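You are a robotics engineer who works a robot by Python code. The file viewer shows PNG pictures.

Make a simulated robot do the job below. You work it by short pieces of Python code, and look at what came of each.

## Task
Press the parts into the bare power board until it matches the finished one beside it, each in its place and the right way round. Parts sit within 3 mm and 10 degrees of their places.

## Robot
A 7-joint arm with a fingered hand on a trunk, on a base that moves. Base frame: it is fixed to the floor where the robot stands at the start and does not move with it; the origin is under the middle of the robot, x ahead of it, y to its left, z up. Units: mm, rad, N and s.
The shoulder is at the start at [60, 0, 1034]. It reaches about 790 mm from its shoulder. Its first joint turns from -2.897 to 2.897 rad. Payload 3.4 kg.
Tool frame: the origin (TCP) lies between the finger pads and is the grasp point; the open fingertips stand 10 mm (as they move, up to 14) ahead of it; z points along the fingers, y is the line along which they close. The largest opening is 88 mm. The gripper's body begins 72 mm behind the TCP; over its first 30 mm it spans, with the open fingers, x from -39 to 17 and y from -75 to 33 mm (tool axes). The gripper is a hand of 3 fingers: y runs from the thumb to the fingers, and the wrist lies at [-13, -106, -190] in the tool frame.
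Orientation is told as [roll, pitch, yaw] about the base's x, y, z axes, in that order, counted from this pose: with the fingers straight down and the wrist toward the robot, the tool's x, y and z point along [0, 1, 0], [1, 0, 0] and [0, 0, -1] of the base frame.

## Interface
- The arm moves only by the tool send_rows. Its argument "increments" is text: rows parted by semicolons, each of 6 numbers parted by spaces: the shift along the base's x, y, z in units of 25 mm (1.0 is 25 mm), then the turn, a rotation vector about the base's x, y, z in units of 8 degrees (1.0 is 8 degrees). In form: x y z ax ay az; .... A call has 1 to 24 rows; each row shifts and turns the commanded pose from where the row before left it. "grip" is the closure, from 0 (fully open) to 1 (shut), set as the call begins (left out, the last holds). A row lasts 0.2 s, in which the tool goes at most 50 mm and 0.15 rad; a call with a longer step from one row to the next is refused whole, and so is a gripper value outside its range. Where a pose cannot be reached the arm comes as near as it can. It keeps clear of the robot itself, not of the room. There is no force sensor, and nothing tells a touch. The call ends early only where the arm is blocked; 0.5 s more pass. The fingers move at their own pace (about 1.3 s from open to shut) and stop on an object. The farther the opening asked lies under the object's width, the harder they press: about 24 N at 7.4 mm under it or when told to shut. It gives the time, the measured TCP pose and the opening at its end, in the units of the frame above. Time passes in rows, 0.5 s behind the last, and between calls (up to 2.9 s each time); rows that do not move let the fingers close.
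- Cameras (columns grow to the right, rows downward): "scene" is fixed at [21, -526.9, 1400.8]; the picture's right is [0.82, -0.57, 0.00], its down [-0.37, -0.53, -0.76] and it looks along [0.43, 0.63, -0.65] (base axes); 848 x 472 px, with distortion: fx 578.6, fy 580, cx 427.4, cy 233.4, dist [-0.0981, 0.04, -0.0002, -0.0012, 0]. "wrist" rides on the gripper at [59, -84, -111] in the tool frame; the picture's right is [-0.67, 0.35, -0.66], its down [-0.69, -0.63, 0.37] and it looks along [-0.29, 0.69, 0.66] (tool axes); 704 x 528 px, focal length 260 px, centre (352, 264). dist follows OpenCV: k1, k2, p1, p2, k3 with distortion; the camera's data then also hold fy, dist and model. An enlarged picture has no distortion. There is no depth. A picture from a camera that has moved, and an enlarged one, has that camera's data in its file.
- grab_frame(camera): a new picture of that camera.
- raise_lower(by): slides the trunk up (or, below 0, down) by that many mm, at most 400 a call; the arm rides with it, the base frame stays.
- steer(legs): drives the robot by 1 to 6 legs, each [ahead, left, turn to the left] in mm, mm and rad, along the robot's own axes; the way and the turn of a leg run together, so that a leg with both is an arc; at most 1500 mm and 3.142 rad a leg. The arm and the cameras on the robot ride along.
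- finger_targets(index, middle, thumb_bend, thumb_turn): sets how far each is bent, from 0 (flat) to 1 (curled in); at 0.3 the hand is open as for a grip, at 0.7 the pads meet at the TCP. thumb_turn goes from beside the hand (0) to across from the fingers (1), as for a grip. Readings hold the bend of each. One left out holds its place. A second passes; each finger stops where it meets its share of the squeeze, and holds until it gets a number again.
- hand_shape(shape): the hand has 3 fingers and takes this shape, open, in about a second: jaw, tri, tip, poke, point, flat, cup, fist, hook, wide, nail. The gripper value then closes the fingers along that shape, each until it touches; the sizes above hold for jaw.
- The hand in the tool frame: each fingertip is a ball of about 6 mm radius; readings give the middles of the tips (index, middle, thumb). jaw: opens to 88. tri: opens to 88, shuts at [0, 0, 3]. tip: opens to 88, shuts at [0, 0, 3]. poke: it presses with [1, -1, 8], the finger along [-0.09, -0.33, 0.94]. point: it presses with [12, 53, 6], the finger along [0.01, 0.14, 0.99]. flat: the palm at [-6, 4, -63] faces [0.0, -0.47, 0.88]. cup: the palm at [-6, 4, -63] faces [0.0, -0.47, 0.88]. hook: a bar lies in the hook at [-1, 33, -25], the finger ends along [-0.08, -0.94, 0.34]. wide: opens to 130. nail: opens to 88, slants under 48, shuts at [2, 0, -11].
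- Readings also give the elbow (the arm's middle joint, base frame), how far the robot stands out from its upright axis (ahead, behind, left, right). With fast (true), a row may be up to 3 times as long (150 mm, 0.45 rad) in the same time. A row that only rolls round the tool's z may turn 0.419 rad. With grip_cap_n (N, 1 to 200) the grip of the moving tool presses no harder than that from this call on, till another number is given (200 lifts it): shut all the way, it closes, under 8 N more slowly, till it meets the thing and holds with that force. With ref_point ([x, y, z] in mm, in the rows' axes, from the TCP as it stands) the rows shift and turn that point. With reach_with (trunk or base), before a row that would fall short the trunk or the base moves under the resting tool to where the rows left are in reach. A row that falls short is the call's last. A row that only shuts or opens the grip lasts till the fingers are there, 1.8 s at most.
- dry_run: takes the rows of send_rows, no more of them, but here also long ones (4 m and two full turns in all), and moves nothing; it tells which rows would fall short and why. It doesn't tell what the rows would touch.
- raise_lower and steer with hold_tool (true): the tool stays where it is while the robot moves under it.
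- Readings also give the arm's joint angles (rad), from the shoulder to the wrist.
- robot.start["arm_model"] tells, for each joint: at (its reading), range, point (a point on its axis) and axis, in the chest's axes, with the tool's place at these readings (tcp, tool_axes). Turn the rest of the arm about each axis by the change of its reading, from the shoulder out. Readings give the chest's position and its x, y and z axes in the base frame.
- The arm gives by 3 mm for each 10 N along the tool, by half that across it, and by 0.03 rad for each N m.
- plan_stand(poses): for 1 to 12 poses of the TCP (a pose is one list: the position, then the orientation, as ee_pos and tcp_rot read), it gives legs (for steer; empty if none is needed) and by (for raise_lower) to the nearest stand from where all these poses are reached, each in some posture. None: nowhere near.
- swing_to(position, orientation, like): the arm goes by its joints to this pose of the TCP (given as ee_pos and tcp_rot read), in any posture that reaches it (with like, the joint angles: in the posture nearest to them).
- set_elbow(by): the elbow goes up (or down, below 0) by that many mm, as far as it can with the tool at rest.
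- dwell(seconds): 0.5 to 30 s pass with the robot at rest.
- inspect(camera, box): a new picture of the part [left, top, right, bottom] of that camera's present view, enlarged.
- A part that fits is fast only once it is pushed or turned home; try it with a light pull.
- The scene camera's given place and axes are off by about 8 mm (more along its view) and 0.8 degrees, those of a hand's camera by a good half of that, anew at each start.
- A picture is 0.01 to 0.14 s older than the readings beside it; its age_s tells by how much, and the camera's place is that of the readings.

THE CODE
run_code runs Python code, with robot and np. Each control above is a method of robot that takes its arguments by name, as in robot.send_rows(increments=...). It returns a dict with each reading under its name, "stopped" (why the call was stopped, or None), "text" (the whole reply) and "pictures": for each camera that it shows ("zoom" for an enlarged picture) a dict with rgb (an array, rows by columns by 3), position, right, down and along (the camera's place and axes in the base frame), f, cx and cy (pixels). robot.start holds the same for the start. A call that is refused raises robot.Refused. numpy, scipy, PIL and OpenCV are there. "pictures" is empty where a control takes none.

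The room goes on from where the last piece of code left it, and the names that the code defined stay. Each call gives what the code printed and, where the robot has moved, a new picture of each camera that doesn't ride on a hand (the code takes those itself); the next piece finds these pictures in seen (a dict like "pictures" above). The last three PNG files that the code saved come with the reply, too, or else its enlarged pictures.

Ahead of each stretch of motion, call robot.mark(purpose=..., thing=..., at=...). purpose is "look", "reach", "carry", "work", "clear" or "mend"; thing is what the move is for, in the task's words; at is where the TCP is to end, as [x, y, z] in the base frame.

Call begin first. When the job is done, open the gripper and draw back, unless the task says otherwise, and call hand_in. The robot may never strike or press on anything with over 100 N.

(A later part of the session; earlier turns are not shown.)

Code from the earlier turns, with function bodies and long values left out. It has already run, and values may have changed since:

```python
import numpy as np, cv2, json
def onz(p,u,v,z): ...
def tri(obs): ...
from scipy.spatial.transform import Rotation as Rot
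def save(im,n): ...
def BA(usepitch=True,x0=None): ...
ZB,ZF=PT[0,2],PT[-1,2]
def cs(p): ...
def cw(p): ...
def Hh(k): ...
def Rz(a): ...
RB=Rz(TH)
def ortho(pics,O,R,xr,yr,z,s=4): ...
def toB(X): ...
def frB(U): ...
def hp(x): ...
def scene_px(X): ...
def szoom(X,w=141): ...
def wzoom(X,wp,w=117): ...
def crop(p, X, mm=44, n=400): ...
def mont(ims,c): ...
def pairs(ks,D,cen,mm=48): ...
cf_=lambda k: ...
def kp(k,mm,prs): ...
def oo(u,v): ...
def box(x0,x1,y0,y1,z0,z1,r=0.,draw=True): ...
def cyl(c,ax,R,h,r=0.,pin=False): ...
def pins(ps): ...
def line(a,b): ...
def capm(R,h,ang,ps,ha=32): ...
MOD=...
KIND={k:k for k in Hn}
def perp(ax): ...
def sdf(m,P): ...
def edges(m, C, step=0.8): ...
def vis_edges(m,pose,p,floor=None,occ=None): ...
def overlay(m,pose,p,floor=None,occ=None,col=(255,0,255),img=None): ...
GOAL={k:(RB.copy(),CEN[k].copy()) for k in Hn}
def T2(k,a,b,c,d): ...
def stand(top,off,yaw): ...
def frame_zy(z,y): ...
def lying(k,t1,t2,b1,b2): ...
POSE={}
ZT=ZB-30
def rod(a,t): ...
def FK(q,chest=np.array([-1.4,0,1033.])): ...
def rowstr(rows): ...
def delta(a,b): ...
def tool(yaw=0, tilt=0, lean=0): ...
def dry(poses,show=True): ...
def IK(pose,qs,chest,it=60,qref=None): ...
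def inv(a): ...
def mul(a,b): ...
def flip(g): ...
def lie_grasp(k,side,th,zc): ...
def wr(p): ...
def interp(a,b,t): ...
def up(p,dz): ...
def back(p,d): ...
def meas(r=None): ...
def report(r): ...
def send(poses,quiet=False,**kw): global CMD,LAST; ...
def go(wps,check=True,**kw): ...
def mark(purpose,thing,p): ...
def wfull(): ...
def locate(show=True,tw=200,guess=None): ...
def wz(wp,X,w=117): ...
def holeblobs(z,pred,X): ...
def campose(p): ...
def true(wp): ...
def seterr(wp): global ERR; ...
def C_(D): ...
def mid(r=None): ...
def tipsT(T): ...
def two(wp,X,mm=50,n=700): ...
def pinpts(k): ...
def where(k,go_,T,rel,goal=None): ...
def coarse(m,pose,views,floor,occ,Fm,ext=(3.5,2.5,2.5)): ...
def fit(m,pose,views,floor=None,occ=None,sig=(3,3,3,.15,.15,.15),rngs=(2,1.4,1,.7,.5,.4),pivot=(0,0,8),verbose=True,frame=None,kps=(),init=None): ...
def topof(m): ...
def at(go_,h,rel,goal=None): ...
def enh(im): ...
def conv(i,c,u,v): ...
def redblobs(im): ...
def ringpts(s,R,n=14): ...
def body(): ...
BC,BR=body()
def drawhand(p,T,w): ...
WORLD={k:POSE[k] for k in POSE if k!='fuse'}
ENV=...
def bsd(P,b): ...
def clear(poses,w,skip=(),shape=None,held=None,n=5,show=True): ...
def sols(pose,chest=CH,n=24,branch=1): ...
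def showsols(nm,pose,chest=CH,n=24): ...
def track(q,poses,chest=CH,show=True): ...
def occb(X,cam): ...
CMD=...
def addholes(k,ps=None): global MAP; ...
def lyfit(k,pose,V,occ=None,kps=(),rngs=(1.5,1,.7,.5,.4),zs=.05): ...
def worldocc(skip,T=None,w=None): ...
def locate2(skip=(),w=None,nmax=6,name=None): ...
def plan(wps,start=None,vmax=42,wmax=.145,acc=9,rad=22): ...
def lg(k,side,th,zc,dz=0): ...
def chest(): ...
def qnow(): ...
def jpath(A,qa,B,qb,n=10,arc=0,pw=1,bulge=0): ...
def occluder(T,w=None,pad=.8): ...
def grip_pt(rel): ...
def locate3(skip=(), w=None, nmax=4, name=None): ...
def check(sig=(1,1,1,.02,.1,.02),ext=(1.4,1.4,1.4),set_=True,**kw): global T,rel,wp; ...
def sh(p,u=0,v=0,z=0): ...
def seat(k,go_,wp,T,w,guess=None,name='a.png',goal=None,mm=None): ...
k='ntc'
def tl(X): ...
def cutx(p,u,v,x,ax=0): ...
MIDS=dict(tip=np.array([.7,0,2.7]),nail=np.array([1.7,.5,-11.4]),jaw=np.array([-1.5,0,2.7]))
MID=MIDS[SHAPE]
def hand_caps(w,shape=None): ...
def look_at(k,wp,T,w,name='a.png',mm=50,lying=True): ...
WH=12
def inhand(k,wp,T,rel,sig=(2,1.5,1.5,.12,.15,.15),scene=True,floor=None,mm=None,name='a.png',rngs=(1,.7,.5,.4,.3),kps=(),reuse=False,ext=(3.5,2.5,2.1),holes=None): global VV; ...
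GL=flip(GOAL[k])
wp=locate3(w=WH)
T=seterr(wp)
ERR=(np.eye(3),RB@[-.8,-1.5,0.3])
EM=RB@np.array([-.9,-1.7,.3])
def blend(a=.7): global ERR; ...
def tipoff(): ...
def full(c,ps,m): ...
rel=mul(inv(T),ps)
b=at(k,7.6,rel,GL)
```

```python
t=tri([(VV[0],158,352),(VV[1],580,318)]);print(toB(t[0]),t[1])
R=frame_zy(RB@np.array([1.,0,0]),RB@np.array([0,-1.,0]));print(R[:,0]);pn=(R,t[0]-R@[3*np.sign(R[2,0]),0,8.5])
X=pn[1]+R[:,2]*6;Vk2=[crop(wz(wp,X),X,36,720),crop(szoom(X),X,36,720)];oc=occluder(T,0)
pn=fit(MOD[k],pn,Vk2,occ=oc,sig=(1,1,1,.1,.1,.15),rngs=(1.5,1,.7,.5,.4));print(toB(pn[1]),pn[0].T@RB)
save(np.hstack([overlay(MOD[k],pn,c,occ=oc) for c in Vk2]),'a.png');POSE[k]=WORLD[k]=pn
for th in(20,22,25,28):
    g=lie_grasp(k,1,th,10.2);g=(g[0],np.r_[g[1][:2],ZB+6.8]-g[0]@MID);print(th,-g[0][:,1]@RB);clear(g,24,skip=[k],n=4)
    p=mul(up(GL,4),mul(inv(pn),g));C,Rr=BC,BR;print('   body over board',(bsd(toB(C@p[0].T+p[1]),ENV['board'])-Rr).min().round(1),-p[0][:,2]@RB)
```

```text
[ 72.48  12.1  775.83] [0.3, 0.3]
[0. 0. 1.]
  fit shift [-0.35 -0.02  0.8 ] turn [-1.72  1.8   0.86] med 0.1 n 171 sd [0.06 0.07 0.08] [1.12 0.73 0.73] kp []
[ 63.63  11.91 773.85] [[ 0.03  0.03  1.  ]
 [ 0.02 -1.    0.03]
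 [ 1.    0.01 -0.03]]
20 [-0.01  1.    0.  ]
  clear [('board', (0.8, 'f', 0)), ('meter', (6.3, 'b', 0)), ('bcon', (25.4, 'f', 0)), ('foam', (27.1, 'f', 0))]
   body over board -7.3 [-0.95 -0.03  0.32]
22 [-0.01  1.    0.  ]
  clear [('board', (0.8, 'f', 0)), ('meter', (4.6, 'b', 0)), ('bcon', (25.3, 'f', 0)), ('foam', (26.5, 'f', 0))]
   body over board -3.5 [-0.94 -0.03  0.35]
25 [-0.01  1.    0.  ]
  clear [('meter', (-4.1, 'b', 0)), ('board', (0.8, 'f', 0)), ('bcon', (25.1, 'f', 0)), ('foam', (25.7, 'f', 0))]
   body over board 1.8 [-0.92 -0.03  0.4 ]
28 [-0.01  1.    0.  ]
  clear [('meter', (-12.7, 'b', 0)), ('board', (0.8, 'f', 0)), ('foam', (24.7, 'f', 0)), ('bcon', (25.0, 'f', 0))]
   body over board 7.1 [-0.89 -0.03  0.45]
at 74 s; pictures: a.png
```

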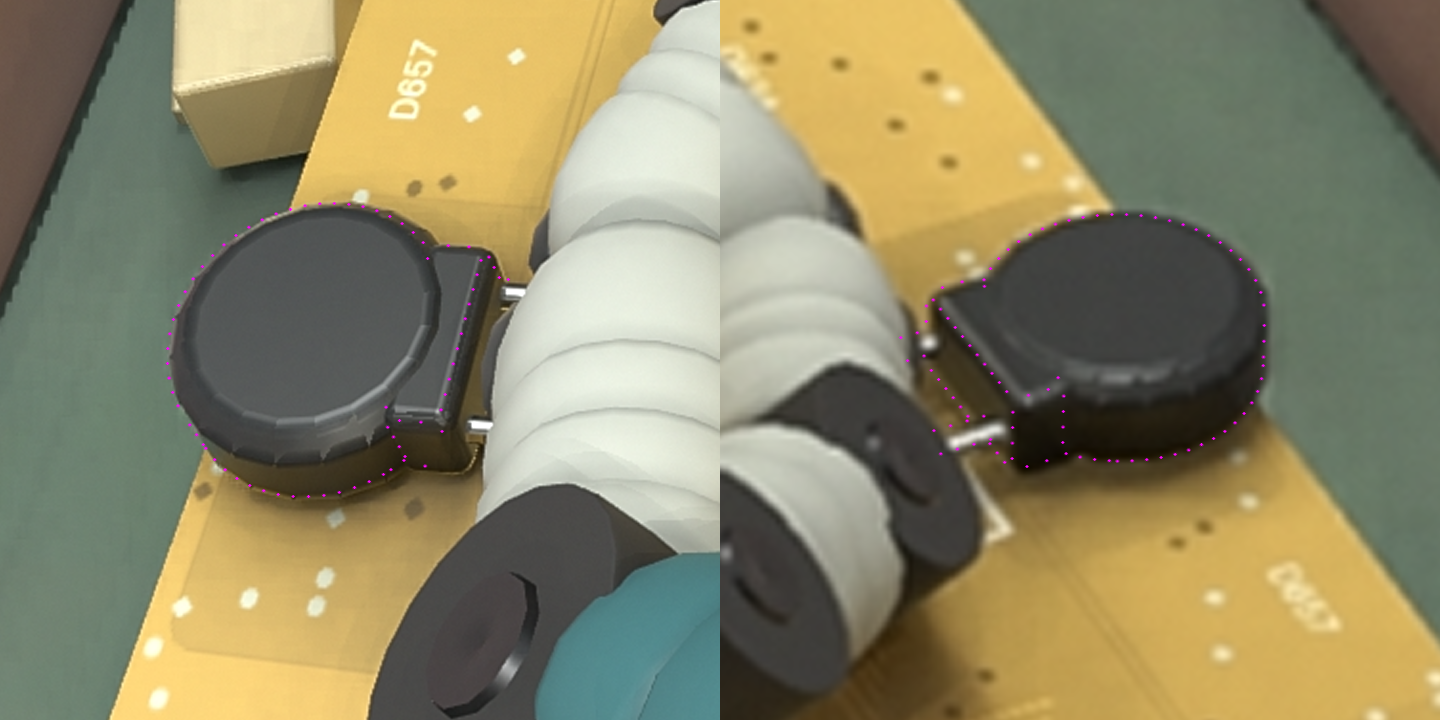

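```python
g=lie_grasp(k,1,22,10.0);g=(g[0],np.r_[g[1][:2],ZB+6.9]-g[0]@MID)
mark('mend','black disc',g)
a1=sh(CMD,-6,0,8);a2=sh(CMD,-4,0,24);W_=[(a1,5),(a2,14),(up(g,28),42),(C_(up(g,12)),8)];P=plan(W_);print(len(P));clear(P[:4],2);clear(P[4:],24)
print(dry(P,False)['text'])
send(P[:3],quiet=True);r=send(P[3:],grip=1-24/88,grip_cap_n=5)
wp=locate3(skip=[k],w=24);T=seterr(wp);q=look_at(k,wp,T,23.5,mm=56)
```

```text
16
  clear [('board', (3.5, 'f', 0)), ('ntc', (8.6, 'f', 0)), ('bench', (33.5, 'f', 0)), ('bcon', (51.7, 'f', 0)), ('foam', (57.5, 'f', 0))]
  clear [('meter', (6.8, 'b', 9)), ('ntc', (9.1, 'f', 11)), ('board', (11.7, 'f', 11)), ('foam', (32.7, 'f', 11)), ('bcon', (35.4, 'f', 11))]
every row is in reach
fingertips at the last pose, as now bent (base frame): [[448.0, 80.0, 787.0], [451.0, 86.0, 820.0], [449.0, 89.0, 789.0]]
t 78.3 stop None at [ 67.22   9.6  778.9 ] off [ 0.31 -0.95  0.63] [-0.03  0.27  0.11] w 23.8 
  tips [[0.4, 18.2, -10.3], [-7.9, -2.7, -40.1], [1.4, -18.9, -10.9]] q [0.161, 1.239, 0.88, 1.309, 2.077, -1.784, -0.684] chest [-0.6, 0.4, 1033.8]
locate: holes 27 ['ya', 'fuse', 'gl', 'ga'] med 0.08 px 0.49 sd 0.02
true [ 66.65  11.54 778.51] cmd-true [ 0.26 -0.99 -0.23] [-0.06 -0.3  -0.15] meas-true [ 0.57 -1.94  0.39]
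  fit shift [-0.6   0.1  -0.13] turn [ 1.84 -0.06 -0.79] med 0.09 n 148 sd [0.07 0.08 0.06] [1.04 0.47 0.76] kp []
  ntc [ 63.03  12.11 773.72] axis [ 1.    0.   -0.03] y [ 0. -1.  0.]
at 78 s; pictures: scene, a.png
```

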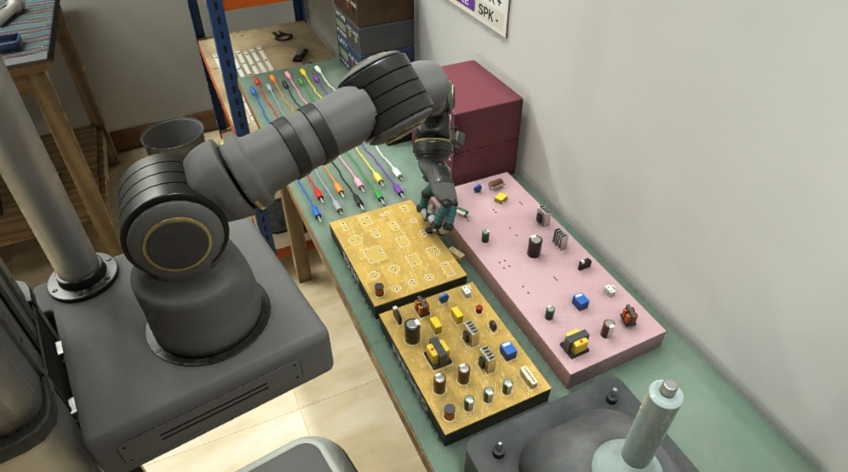

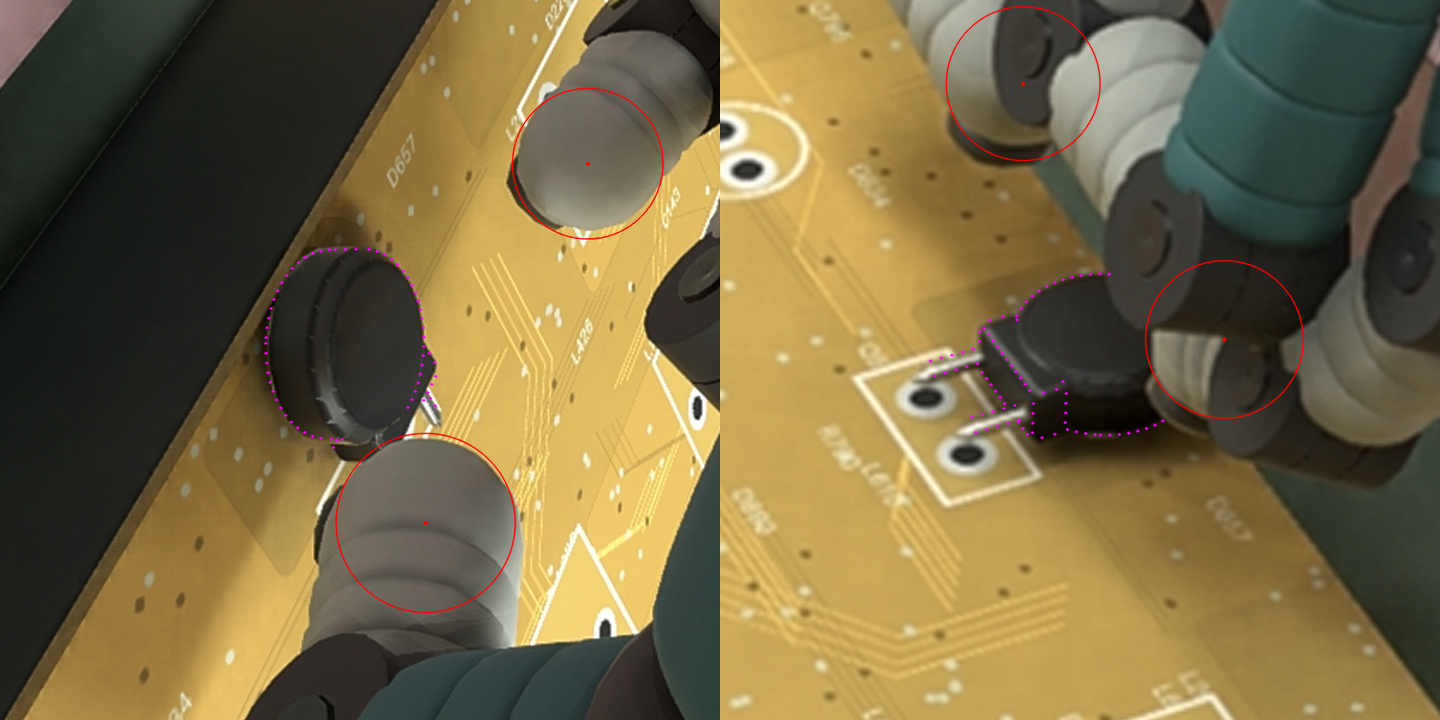

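```python
import inspect as _i
print(ENV);print(KIND);print(MIDS)
for k in POSE: print(k,toB(POSE[k][1]).round(1),(POSE[k][0][:,2]@RB).round(2),(POSE[k][0][:,0]@RB).round(2))
for k in GOAL: print(k,toB(GOAL[k][1]).round(1),(GOAL[k][0][:,0]@RB).round(2))
print(MOD['ntc'])
```

```text
{'foam': (111, 282.5, -333, 103, np.float64(740.5201536533435), np.float64(775.4106203216257)), 'board': (-77.5, 77.5, -107.5, 107.5, np.float64(740.5201536533435), np.float64(770.5201536533435)), 'fin': (-77.5, 77.5, -339.5, -124.5, np.float64(740.5201536533435), np.float64(770.5201536533435)), 'bench': (-115, 330, -900, 900, np.float64(700.5201536533435), np.float64(740.5201536533435)), 'wall': (325, 500, -900, 900, 0, 2000), 'meter': (170, 325, 128, 275, np.float64(740.5201536533435), 914), 'press': (-70, 150, -650, -365, np.float64(740.5201536533435), 822), 'column': (10, 70, -532, -472, np.float64(740.5201536533435), 1015), 'leads': (-90, 130, 135, 700, np.float64(740.5201536533435), np.float64(756.5201536533435)), 'psu': (140, 325, 275, 600, np.float64(740.5201536533435), 800)}
{'wcon': 'wcon', 'bdisc': 'bdisc', 'choke': 'choke', 'fuse': 'fuse', 'y2': 'y', 'rect': 'rect', 'y1': 'y', 'ntc': 'ntc', 'hs1': 'hs', 'big': 'big', 'relay': 'relay', 'trafo': 'trafo', 'hs2': 'hs', 'bcon': 'bcon', 'br2': 'br', 'br1': 'br', 'g3': 'g', 'g2': 'g', 'g1': 'g', 'ind': 'ind', 'ya': 'y', 'yl': 'y', 'hsa': 'hs', 'hsb': 'hs', 'bra': 'br', 'brl': 'br', 'ga': 'g', 'gb': 'g', 'gl': 'g', 'fin_wcon': 'wcon', 'fin_bdisc': 'bdisc', 'fin_choke': 'choke', 'fin_fuse': 'fuse', 'fin_y2': 'y', 'fin_rect': 'rect', 'fin_y1': 'y', 'fin_ntc': 'ntc', 'fin_hs1': 'hs', 'fin_big': 'big', 'fin_relay': 'relay', 'fin_trafo': 'trafo', 'fin_hs2': 'hs', 'fin_bcon': 'bcon', 'fin_br2': 'br', 'fin_br1': 'br', 'fin_g3': 'g', 'fin_g2': 'g',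 'fin_g1': 'g', 'fin_ind': 'ind'}
{'tip': array([0.7, 0. , 2.7]), 'nail': array([  1.7,   0.5, -11.4]), 'jaw': array([-1.5,  0. ,  2.7])}
ya [140.3  70.6 775.4] [0. 0. 1.] [1. 0. 0.]
bdisc [195.2  70.6 775.4] [0. 0. 1.] [1. 0. 0.]
brl [244.4  69.8 783.4] [-0.99 -0.15  0.05] [-0.09  0.22 -0.97]
gl [142.1  14.5 782. ] [-0.49  0.87  0.  ] [0.24 0.13 0.96]
yl [223.9  23.2 780.4] [-0.44  0.9   0.  ] [0.01 0.   1.  ]
ga [140.2 -53.4 775.4] [0. 0. 1.] [0. 1. 0.]
ntc [ 63.6  11.9 773.8] [ 1.    0.01 -0.03] [0.03 0.03 1.  ]
hsa [250.3 -53.4 775.4] [0. 0. 1.] [1. 0. 0.]
big [ 195.3 -115.4  775.4] [0. 0. 1.] [0. 1. 0.]
hsb [ 250.3 -115.4  775.4] [0. 0. 1.] [-1.  0.  0.]
fuse [ 88.1 110.3 745.4] [-0.58 -0.81  0.02] [ 0.63 -0.44  0.64]
rect [ 250.2 -177.3  775.4] [0. 0. 1.] [0. 1. 0.]
ind [ 144.9 -163.6  782.4] [0.87 0.48 0.  ] [ 0.02 -0.03 -1.  ]
gb [ 140.2 -239.3  775.4] [0. 0. 1.] [-1. -0.  0.]
relay [ 195.3 -239.8  775.4] [0. 0. 1.] [1. 0. 0.]
wcon [ 250.3 -239.3  775.4] [0. 0. 1.] [1. 0. 0.]
trafo [ 140.2 -301.3  775.4] [0. 0. 1.] [0. 1. 0.]
bra [ 195.2 -301.3  775.4] [0. 0. 1.] [-1.  0.  0.]
choke [ 237.  -297.7  781.3] [-0.02  0.    1.  ] [ 0.95 -0.32  0.02]
bcon [ 92.2 -36.1 747.4] [0.95 0.31 0.01] [-0.01 -0.    1.  ]
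wcon [ 56.2  88.5 770.5] [1. 0. 0.]
bdisc [ 19.2  89.4 770.5] [1. 0. 0.]
choke [-17.8  86.4 770.5] [1. 0. 0.]
fuse [ 57.2  50.5 770.5] [1. 0. 0.]
y2 [ 21.2  51.5 770.5] [1. 0. 0.]
rect [-56.7  87.3 770.5] [1. 0. 0.]
y1 [-14.8  47.4 770.5] [1. 0. 0.]
ntc [ 58.2  12.5 770.5] [1. 0. 0.]
hs1 [ 16.2   8.5 770.5] [1. 0. 0.]
big [-51.8  45.4 770.5] [1. 0. 0.]
relay [ 54.2 -35.9 770.5] [1. 0. 0.]
trafo [-34.8  -0.6 770.5] [1. 0. 0.]
hs2 [ 14.2 -39.5 770.5] [1. 0. 0.]
bcon [ 57.2 -82.4 770.5] [1. 0. 0.]
br2 [-19.8 -45.5 770.5] [1. 0. 0.]
br1 [-54.7 -45.6 770.5] [1. 0. 0.]
g3 [ 22.2 -85.4 770.5] [1. 0. 0.]
g2 [ -5.8 -85.5 770.5] [1. 0. 0.]
g1 [-33.7 -85.5 770.5] [1. 0. 0.]
ind [-60.7 -85.5 770.5] [1. 0. 0.]
[{'t': 'cyl', 'c': array([-3. ,  0. ,  8.5]), 'ax': array([1., 0., 0.]), 'R': 7.2, 'h': 6, 'r': 1.5, 'pin': False, 'draw': True}, {'t': 'box', 'lo': array([-2.35, -4.95,  0.  ]), 'hi': array([2.35, 4.95, 3.  ]), 'r': 0.35, 'draw': True}, {'t': 'cyl', 'c': array([ 0.  ,  3.75, -6.  ]), 'ax': array([0., 0., 1.]), 'R': 0.6, 'h': 6.0, 'r': 0.0, 'pin': True, 'draw': True}, {'t': 'cyl', 'c': array([ 0.  , -3.75, -6.  ]), 'ax': array([0., 0., 1.]), 'R': 0.6, 'h': 6.0, 'r': 0.0, 'pin': True, 'draw': True}]
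at 78 s; pictures: none, as the robot has not moved
```

```python
wp=locate3(skip=['ntc'],w=24);T=seterr(wp)
q=look_at('ntc',wp,T,24,mm=70)
save(np.hstack([cv2.resize(robot.grab_frame(camera='scene')['pictures']['scene']['rgb'],(948,528)),wp['rgb']]),'b.png')
print(toB(g[1]),toB(CMD[1]),g[0].T@RB)
```

```text
locate: holes 27 ['ya', 'fuse', 'gl', 'ga'] med 0.08 px 0.49 sd 0.02
true [ 66.65  11.54 778.51] cmd-true [ 0.26 -0.99 -0.23] [-0.06 -0.3  -0.15] meas-true [ 0.57 -1.94  0.39]
  fit shift [-0.59  0.13 -0.15] turn [ 1.86 -0.06 -0.71] med 0.09 n 148 sd [0.07 0.08 0.06] [1.06 0.47 0.75] kp []
  ntc [ 63.04  12.13 773.7 ] axis [ 1.    0.   -0.03] y [ 0. -1.  0.]
[ 67.78  12.47 767.49] [ 66.91  10.55 778.27] [[ 0.93  0.01 -0.37]
 [ 0.01 -1.    0.  ]
 [-0.37 -0.01 -0.93]]
at 78 s; pictures: a.png, b.png
```

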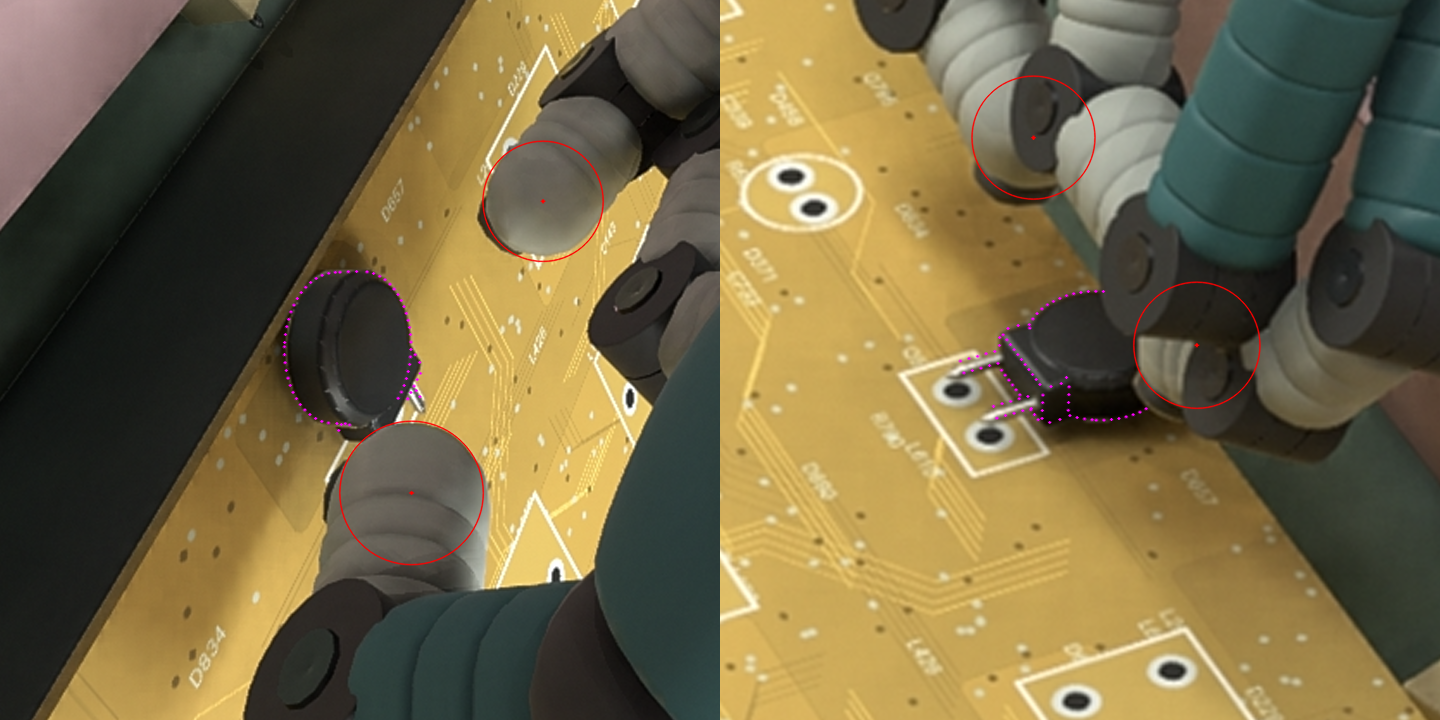

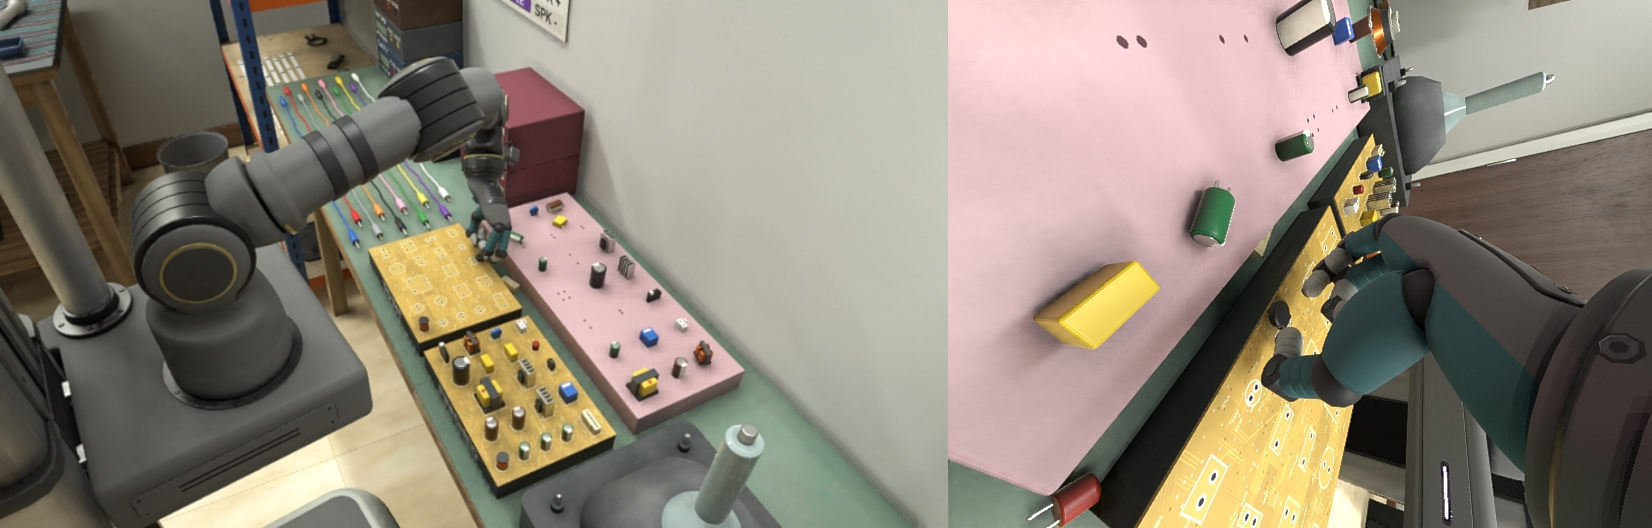

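```python
POSE['ntc']=q;WORLD['ntc']=q
g=lg('ntc',1,22,9.6);mid=g[1]+g[0]@MID;g=up(g,ZB+6.9-mid[2]);print(toB(g[1]),toB(g[1]+g[0]@MID))
clear([T,up(g,-1)],24,skip=['ntc'])
blend(.7)
mark('mend','black disc (thermistor)',g)
r=go([(C_(up(g,-.6)),3)])
wp=locate3(skip=['ntc'],w=24);T=true(wp);print('true',toB(T[1]),'mid',toB(T[1]+T[0]@MID),'off',(T[1]-g[1])@RB)
q=look_at('ntc',wp,T,24,mm=50)
```

```text
[ 66.79  12.64 767.49] [ 72.63  12.15 777.42]
  clear [('board', (-0.1, 'f', 1)), ('meter', (4.0, 'b', 1)), ('bcon', (25.1, 'f', 1)), ('foam', (27.6, 'f', 1)), ('bench', (29.9, 'f', 1))]
t 79.4 stop None at [ 66.18  11.77 768.5 ] off [-0.52  0.33  1.68] [-0.23  0.13 -0.01] w 23.8 
  tips [[0.4, 18.2, -10.3], [-7.9, -2.7, -40.1], [1.4, -18.9, -10.9]] q [0.148, 1.265, 0.866, 1.29, 2.072, -1.773, -0.665] chest [-0.6, 0.5, 1033.8]
locate: holes 23 ['ya', 'fuse', 'gl', 'ga'] med 0.08 px 0.48 sd 0.02
true [ 67.24  12.1  768.05] mid [ 73.06  11.63 778.  ] off [ 0.45 -0.54  0.56]
  fit shift [ 0.02 -0.15 -0.04] turn [ 0.8  -0.24  1.61] med 0.08 n 141 sd [0.07 0.1  0.07] [1.   0.45 0.78] kp []
  ntc [ 63.06  11.75 773.63] axis [ 1.    0.03 -0.02] y [ 0.03 -1.   -0.01]
at 79 s; pictures: scene, a.png
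```

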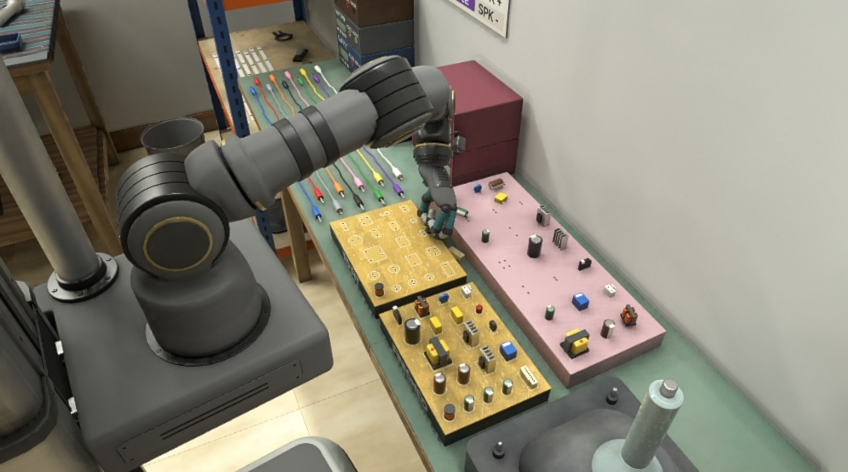

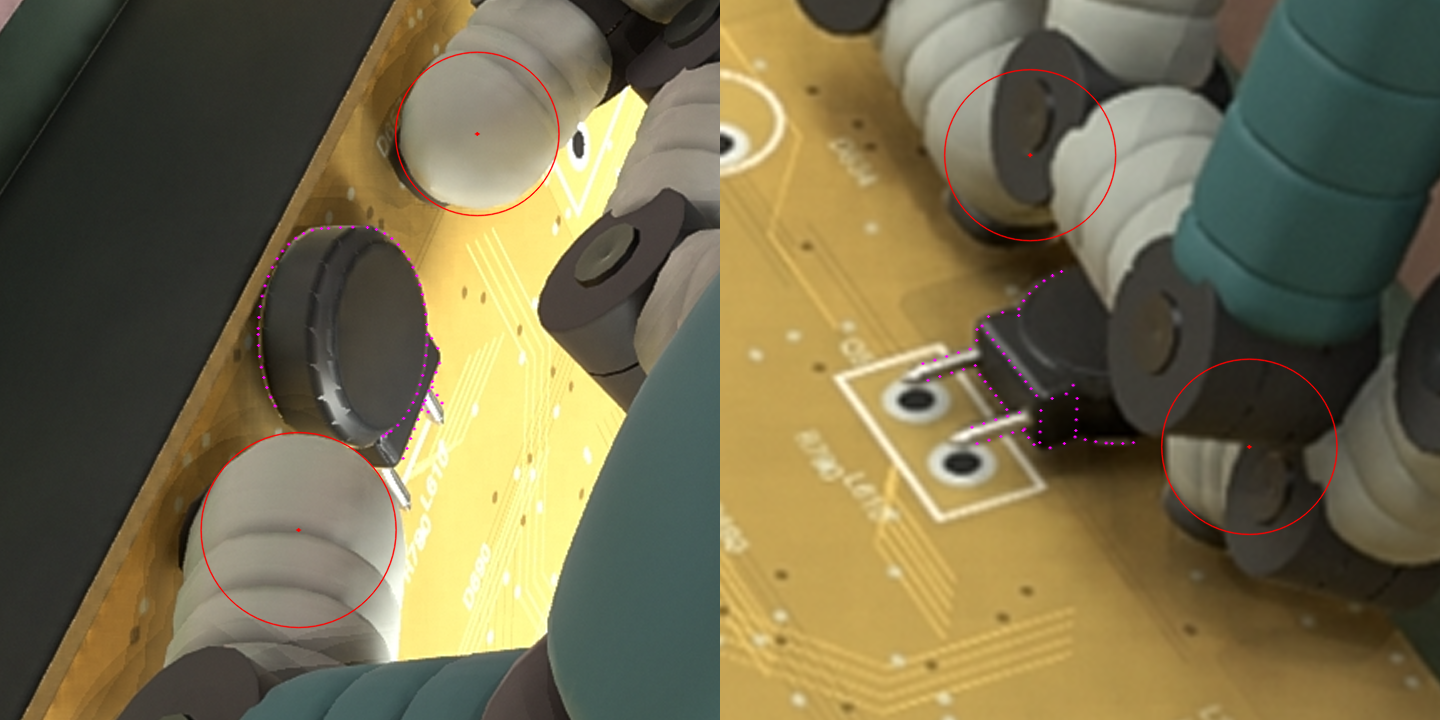

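```python
mark('mend','black disc (thermistor)',up(g,14))
a=sh(CMD,-.5,0,-.6)
r=send([a]*7,grip=1,grip_cap_n=5)
wp=locate3(skip=['ntc'],w=13);T=true(wp);print('true',toB(T[1]),'mid',toB(T[1]+T[0]@MID))
WH=12
rel=inhand('ntc',wp,T,mul(inv(T),POSE['ntc']),ext=(1.4,1.4,1.4));grip_pt(rel)
pp=mul(T,rel);print(toB(pp[1]),pp[0].T@RB)
```

```text
t 81.3 stop None at [ 65.99  11.64 768.2 ] off [-0.2   0.2   1.98] [-0.17 -0.04  0.1 ] w 10.7 
  tips [[3.2, 8.9, -10.7], [-7.1, -3.2, -47.1], [2.0, -13.9, -11.7]] q [0.148, 1.265, 0.866, 1.288, 2.072, -1.772, -0.665] chest [-0.9, 0.3, 1033.8]
locate: holes 29 ['ya', 'fuse', 'gl', 'ga'] med 0.08 px 0.44 sd 0.02
true [ 67.03  12.11 767.28] mid [ 72.84  11.64 777.23]
  coarse [ 0.   -1.05  0.  ] score 0.73
  fit shift [-0.02 -1.62 -0.06] turn [-1.16  1.34 -2.3 ] med 0.05 n 109 sd [0.08 0.15 0.09] [1.   0.93 1.08] kp []
  pinch point in the part [3.71 2.14 9.62]
[ 63.12  13.3  773.53] [[ 0.    0.01  1.  ]
 [ 0.05 -1.    0.01]
 [ 1.    0.05 -0.  ]]
at 81 s; pictures: scene, a.png
```

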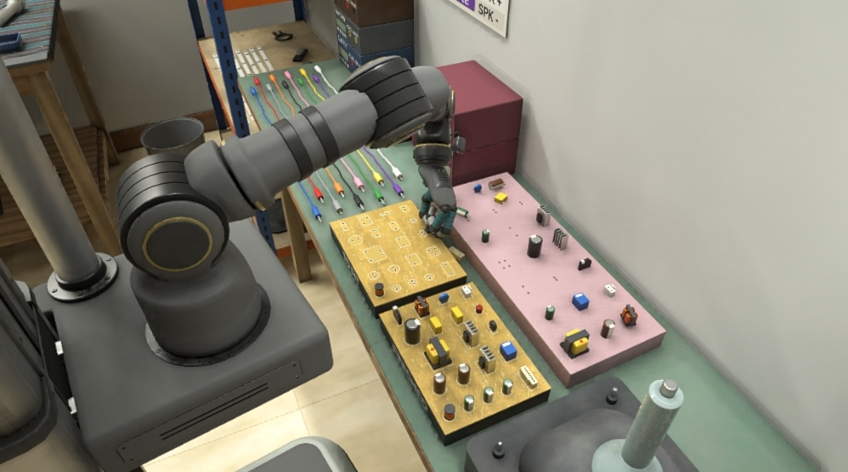

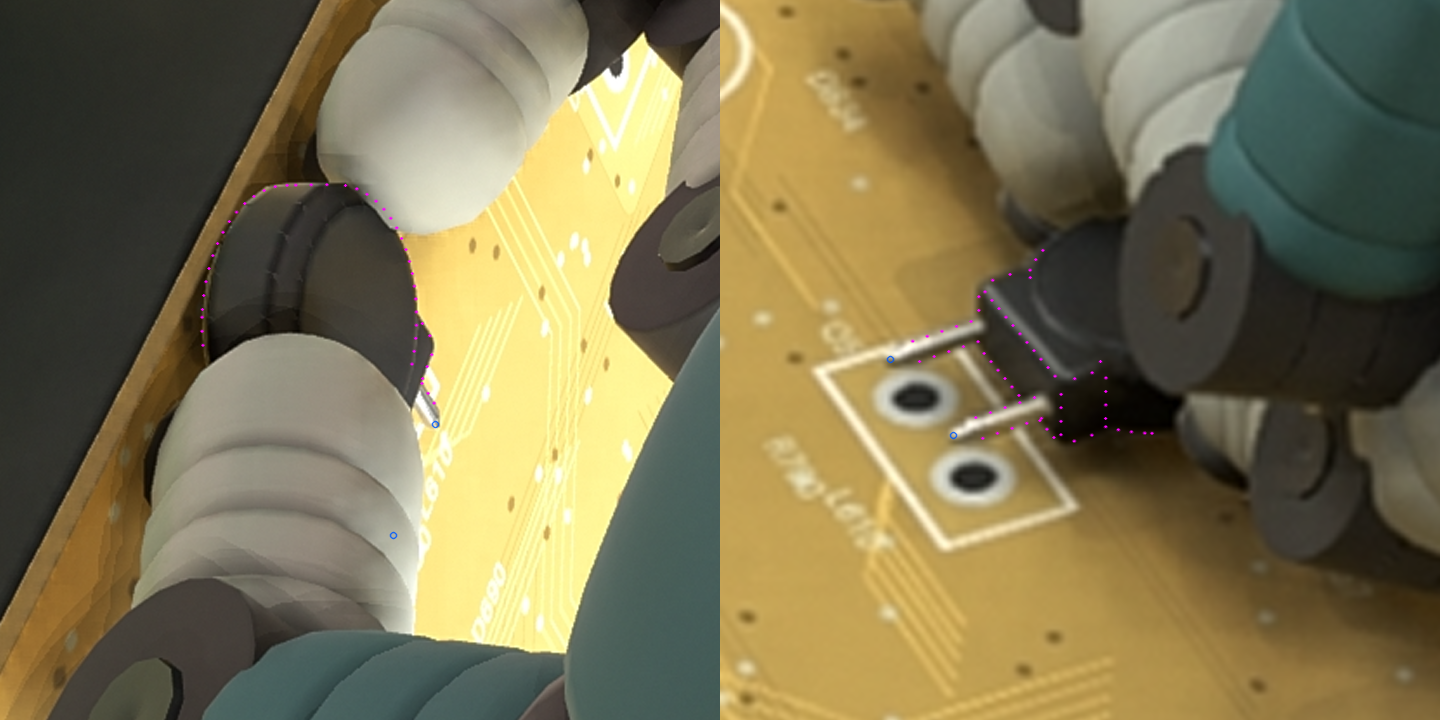

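```python
WORLD.pop('ntc',None)
ERR=(ERR[0],EM.copy())
def tiltgoal(G,ax,deg,piv=(0,0,-5)):
    dR=Rot.from_rotvec(np.radians(deg)*np.asarray(ax,float)).as_matrix();p=G[0]@np.array(piv,float)+G[1];return dR@G[0],dR@(G[1]-p)+p
for d in (0,2,4,6):
    G=tiltgoal(GL,RB[:,1],d);D=mul(up(G,3),inv(rel));print(d,toB(D[1]),D[0][:,2]@RB,toB(wr(D)));clear(D,12,held=('ntc',rel))
G=tiltgoal(GL,RB[:,1],3)
D=C_(mul(up(G,9),inv(rel)))
P=plan([(up(CMD,14),6),(up(interp(CMD,D,.5),14),20),(D,10)]);print(len(P));clear(P,12,held=('ntc',rel));dry(P);Q=track(qnow(),P,chest())
```

```text
0 [ 64.47  11.19 777.39] [ 0.93  0.02 -0.37] [-116.9   113.81  840.61]
  clear [('board', (-3.6, 'p', 0)), ('bench', (26.4, 'p', 0)), ('leads', (38.8, 'b', 0)), ('bcon', (43.1, 'f', 0)), ('foam', (49.2, 'p', 0))]
2 [ 64.78  11.19 777.16] [ 0.92  0.02 -0.4 ] [-114.28  113.81  846.67]
  clear [('board', (-3.6, 'p', 0)), ('bench', (26.4, 'p', 0)), ('bcon', (42.8, 'f', 0)), ('leads', (43.7, 'b', 0)), ('foam', (48.9, 'p', 0))]
4 [ 65.08  11.19 776.93] [ 0.9   0.02 -0.43] [-111.44  113.81  852.65]
  clear [('board', (-3.6, 'p', 0)), ('bench', (26.4, 'p', 0)), ('bcon', (42.6, 'f', 0)), ('foam', (48.6, 'p', 0)), ('leads', (48.7, 'b', 0))]
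6 [ 65.37  11.19 776.69] [ 0.89  0.02 -0.46] [-108.4   113.81  858.52]
  clear [('board', (-3.6, 'p', 0)), ('bench', (26.4, 'p', 0)), ('bcon', (42.3, 'f', 0)), ('foam', (48.2, 'p', 0)), ('leads', (53.8, 'b', 0))]
35
  clear [('board', (2.7, 'p', 34)), ('meter', (8.7, 'b', 0)), ('foam', (30.8, 'f', 0)), ('bcon', (31.5, 'f', 0)), ('bench', (32.7, 'p', 34))]
Traceback (most recent call last):
  File "code94", line 9, in <module>
    P=plan([(up(CMD,14),6),(up(interp(CMD,D,.5),14),20),(D,10)]);print(len(P));clear(P,12,held=('ntc',rel));dry(P);Q=track(qnow(),P,chest())
                                                                                                            ~~~^^^
  File "code18", line 27, in dry
    r=robot.dry_run(increments=rowstr(rows))
Refused: the rows must be a list of 1 to 24 entries
at 81 s; pictures: none, as the robot has not moved
```

```python
for d in (0,2,4,6):
    G=tiltgoal(GL,RB[:,1],d);D=mul(up(G,3),inv(rel));print(d);clear(D,12,n=3)
print(BC,BR)
```

```text
0
  clear [('board', (-0.6, 'f', 0)), ('bench', (29.4, 'f', 0)), ('leads', (38.8, 'b', 0))]
2
  clear [('board', (0.1, 'f', 0)), ('bench', (30.1, 'f', 0)), ('bcon', (42.8, 'f', 0))]
4
  clear [('board', (0.8, 'f', 0)), ('bench', (30.8, 'f', 0)), ('bcon', (42.6, 'f', 0))]
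6
  clear [('board', (1.5, 'f', 0)), ('bench', (31.5, 'f', 0)), ('bcon', (42.3, 'f', 0))]
[[ -12.7  -106.   -189.8 ]
 [ -12.7   -85.   -161.8 ]
 [ -12.7   -68.8  -140.2 ]
 [ -10.    -10.    -84.  ]
 [  -8.     14.    -76.  ]
 [ -18.    -20.    -88.  ]
 [  17.3   -47.2  -111.4 ]
 [  14.33  -36.79 -119.21]
 [   6.    -28.44 -125.47]
 [  -6.02  -23.8  -128.95]
 [ -19.38  -23.8  -128.95]
 [ -31.4   -28.44 -125.47]
 [ -39.73  -36.79 -119.21]
 [ -42.7   -47.2  -111.4 ]
 [ -39.73  -57.61 -103.59]
 [ -31.4   -65.96  -97.33]
 [ -19.38  -70.6   -93.85]
 [  -6.02  -70.6   -93.85]
 [   6.    -65.96  -97.33]
 [  14.33  -57.61 -103.59]
 [  66.67  -89.8  -114.72]
 [  58.62  -85.63 -122.59]
 [  53.58  -82.97 -121.68]
 [  44.51  -78.23 -124.71]
 [  35.44  -73.49 -127.74]
 [  26.37  -68.74 -130.77]] [52. 42. 40. 24. 20. 22. 11. 11. 11. 11. 11. 11. 11. 11. 11. 11. 11. 11. 11. 11. 18. 18.  9.  9.  9.  9.]
at 81 s; pictures: none, as the robot has not moved
```

```python
GT=tiltgoal(GL,RB[:,1],2.5)
D=C_(mul(up(GT,9.5),inv(rel)));A=CMD
ts=[0,0,.03,.10,.19,.285,.38,.475,.57,.665,.76,.85,.93,.985,1,1];zs=[4,10,16,19,20,20,20,19,18,16,14,11,8,5,2,0]
P=[up(interp(A,D,t),z-(D[1][2]-A[1][2])*t*0) for t,z in zip(ts,zs)]
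print([round(float(np.linalg.norm(delta(a,b)[3:])*8*np.pi/180),3) for a,b in zip([A]+P,P)])
clear(P,12,held=('ntc',rel));t_=dry(P)['text'];Q=track(qnow(),P,chest())
```

```text
[0.0, 0.0, 0.046, 0.107, 0.138, 0.146, 0.146, 0.146, 0.146, 0.146, 0.146, 0.138, 0.123, 0.084, 0.023, 0.0]
  clear [('board', (2.3, 'p', 0)), ('meter', (7.6, 'b', 0)), ('bcon', (29.9, 'f', 0)), ('foam', (30.0, 'f', 0)), ('bench', (32.3, 'p', 0))]
every row is in reach
fingertips at the last pose, as now bent (base frame): [[429.0, 76.0, 791.0], [394.0, 93.0, 797.0], [431.0, 99.0, 792.0]]
   end [-0.41  1.    0.34  2.06  1.45 -1.48  1.21] margins [2.45 0.86 1.81 0.46 0.66 0.3  1.79] err 0.0 maxstep 0.21
at 81 s; pictures: scene
```

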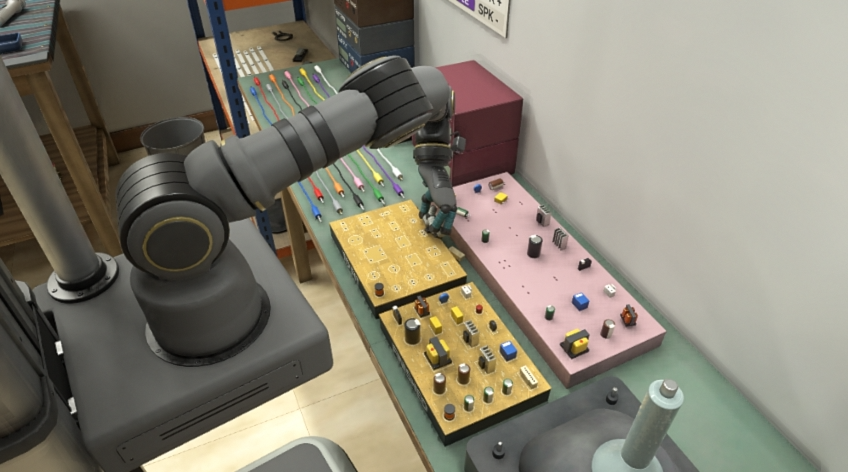

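```python
mark('carry','black disc (thermistor)',D)
r=send(P)
k='ntc';d=check(sig=(1,1,1,.1,.1,.1));print(tipoff())
```

```text
t 85.1 stop None at [ 62.68   9.51 784.2 ] off [-1.27  0.01  0.29] [ 0.01 -0.08  0.12] w 0.0 
  tips [[3.0, 3.8, -9.9], [-6.7, -3.0, -38.7], [2.5, -5.7, -10.2]] q [-0.173, 1.1, 0.559, 2.068, 1.29, -1.674, 1.169] chest [-0.9, 0.6, 1034.2]
locate: holes 24 ['ya', 'ind', 'bdisc', 'gl'] med 0.1 px 0.27 sd 0.03
true [ 65.09  11.31 784.05] cmd-true [-1.14 -1.81 -0.14] [ 0.03  0.06 -0.21] meas-true [-2.41 -1.8   0.15]
  coarse [-0.7   0.   -0.35] score 0.48
  fit shift [-0.69  0.11 -0.45] turn [-3.49 -3.06  2.12] med 0.06 n 73 sd [0.17 0.27 0.19] [1.73 1.04 1.99] kp []
  pinch point in the part [ 3.07  2.   10.14]
  part from goal: shift [0.64 0.11 9.27] turn [-0.52 -5.38 -3.84] pin tips off [[1.45, 0.03, 9.28], [0.94, 0.05, 9.32]]
[-1.2  -0.04  9.3 ]
at 85 s; pictures: scene, a.png
```

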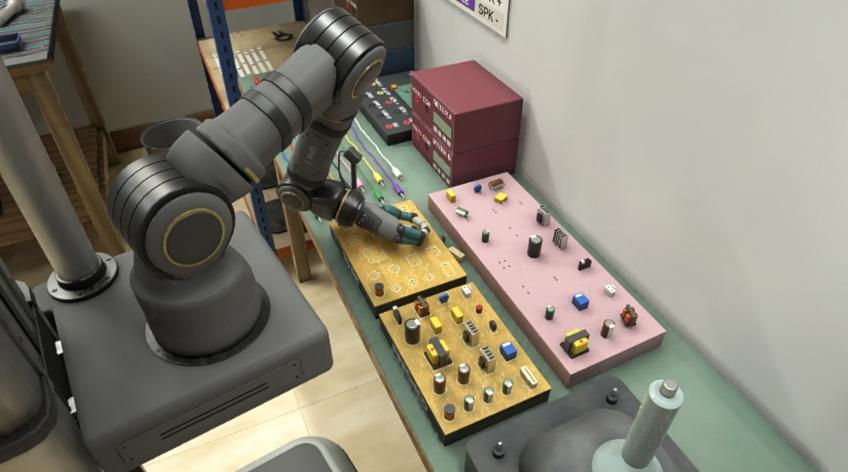

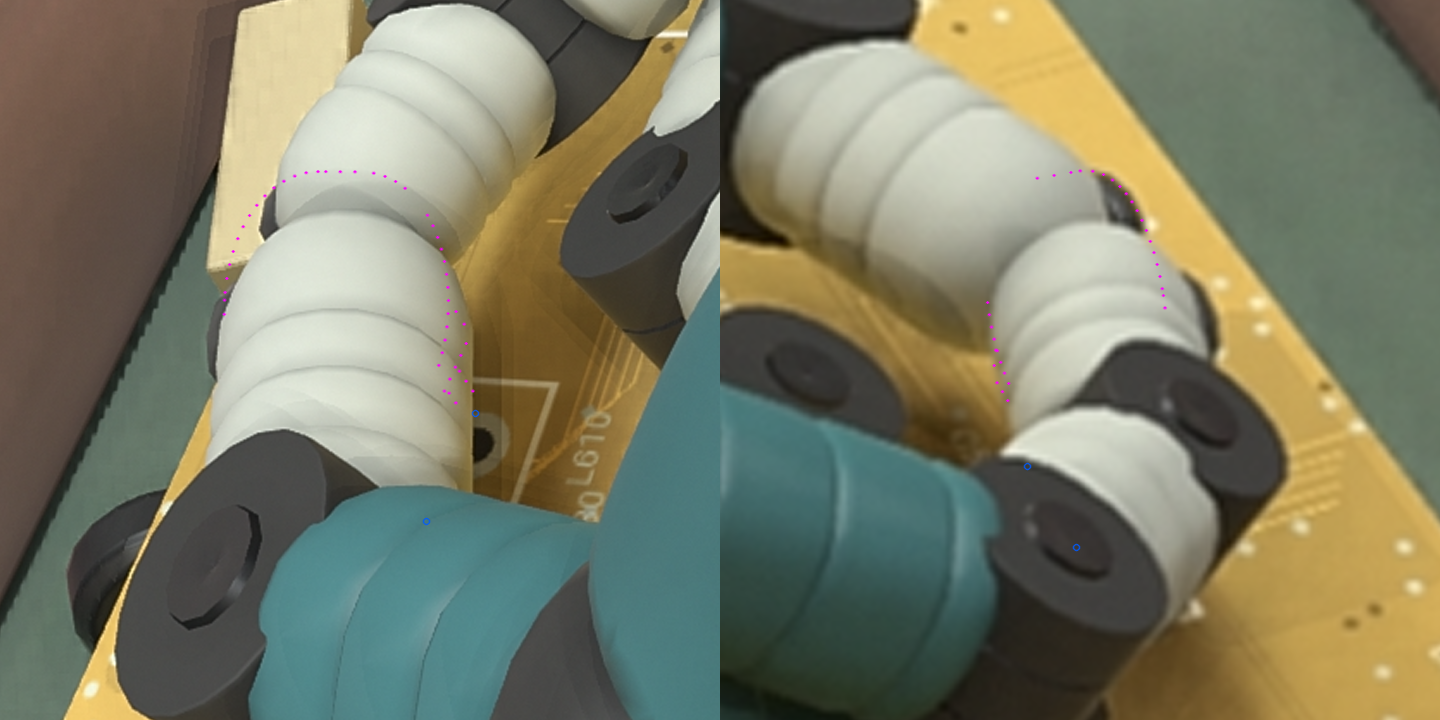

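```python
X=frB(np.array([92,10,745.]))
z=wz(wp,X,260);s=szoom(frB(np.array([95,0,750.])),141)
save(wp['rgb'],'a.png');save(z['rgb'],'b.png');save(s['rgb'],'c.png')
print(toB(wp['position']))
```

```text
[-12.49  85.91 886.43]
at 85 s; pictures: a.png, b.png, c.png
```

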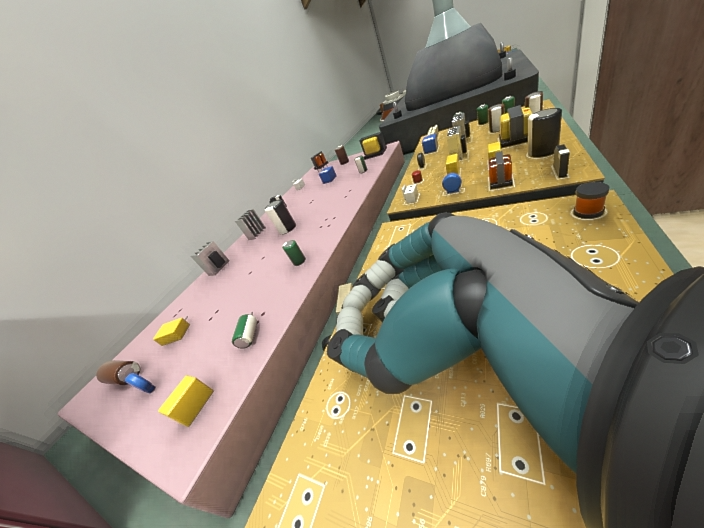

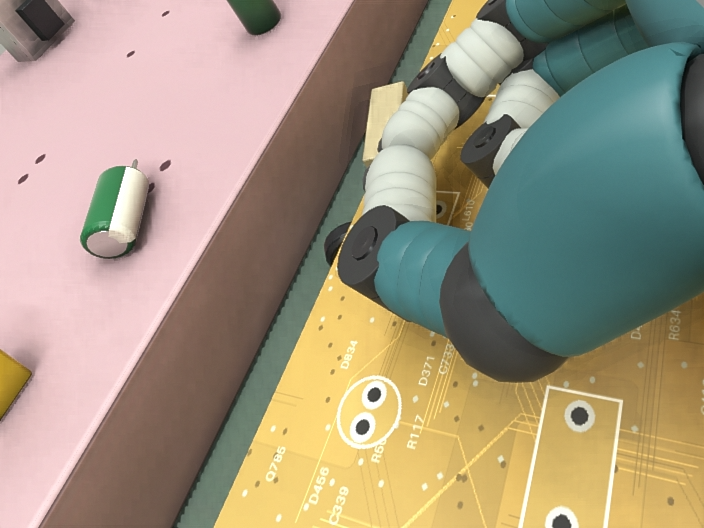

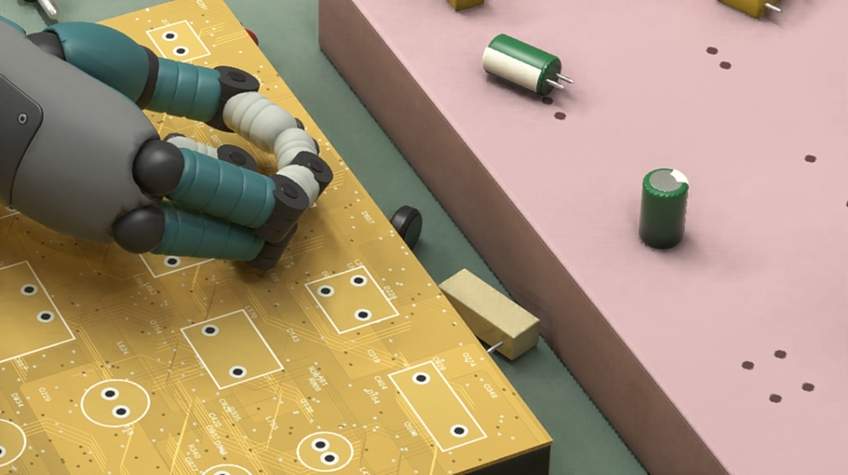

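```python
X=onz(s,405,222,ZT+8);print(toB(X))
V=[crop(wz(wp,X),X,40,720),crop(szoom(X),X,40,720)]
save(np.hstack([enh(v['rgb']) if False else (255*(v['rgb']/255.)**.6).astype(np.uint8) for v in V]),'a.png')
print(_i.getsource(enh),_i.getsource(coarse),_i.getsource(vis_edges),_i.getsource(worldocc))
```

```text
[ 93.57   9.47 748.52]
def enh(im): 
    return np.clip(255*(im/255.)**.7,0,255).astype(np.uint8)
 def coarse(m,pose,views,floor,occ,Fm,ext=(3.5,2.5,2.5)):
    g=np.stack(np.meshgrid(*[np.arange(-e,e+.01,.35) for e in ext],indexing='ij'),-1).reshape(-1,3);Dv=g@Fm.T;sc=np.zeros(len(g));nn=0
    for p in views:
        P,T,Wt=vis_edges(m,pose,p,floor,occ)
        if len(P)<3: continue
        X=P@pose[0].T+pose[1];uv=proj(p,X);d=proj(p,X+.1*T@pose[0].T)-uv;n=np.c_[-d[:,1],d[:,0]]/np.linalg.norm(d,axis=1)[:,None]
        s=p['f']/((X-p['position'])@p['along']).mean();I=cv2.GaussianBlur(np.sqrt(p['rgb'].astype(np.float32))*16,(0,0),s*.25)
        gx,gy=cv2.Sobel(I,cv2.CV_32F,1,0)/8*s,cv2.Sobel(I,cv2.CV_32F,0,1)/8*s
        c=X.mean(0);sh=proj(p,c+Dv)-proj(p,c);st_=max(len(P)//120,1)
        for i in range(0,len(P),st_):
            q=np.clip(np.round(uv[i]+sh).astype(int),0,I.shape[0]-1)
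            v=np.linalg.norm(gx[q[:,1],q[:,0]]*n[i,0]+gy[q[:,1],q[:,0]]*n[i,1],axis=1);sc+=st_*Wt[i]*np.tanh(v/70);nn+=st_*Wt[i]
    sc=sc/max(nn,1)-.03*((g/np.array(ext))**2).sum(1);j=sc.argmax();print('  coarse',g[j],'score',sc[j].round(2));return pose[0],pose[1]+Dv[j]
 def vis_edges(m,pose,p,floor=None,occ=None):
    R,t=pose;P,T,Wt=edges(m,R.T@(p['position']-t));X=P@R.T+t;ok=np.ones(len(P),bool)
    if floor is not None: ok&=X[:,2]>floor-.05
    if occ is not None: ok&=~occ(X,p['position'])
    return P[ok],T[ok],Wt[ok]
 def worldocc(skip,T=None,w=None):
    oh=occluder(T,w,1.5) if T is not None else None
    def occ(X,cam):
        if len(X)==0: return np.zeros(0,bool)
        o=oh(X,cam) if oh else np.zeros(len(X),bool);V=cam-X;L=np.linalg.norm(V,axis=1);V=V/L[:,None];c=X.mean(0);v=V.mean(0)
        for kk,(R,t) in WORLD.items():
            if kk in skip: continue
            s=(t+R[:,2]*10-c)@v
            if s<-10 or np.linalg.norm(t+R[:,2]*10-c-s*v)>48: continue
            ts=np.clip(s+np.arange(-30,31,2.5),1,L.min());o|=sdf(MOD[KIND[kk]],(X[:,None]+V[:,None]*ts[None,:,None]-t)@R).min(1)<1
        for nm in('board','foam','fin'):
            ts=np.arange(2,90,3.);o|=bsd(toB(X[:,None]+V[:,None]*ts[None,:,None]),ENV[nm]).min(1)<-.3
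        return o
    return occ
at 85 s; pictures: a.png
```

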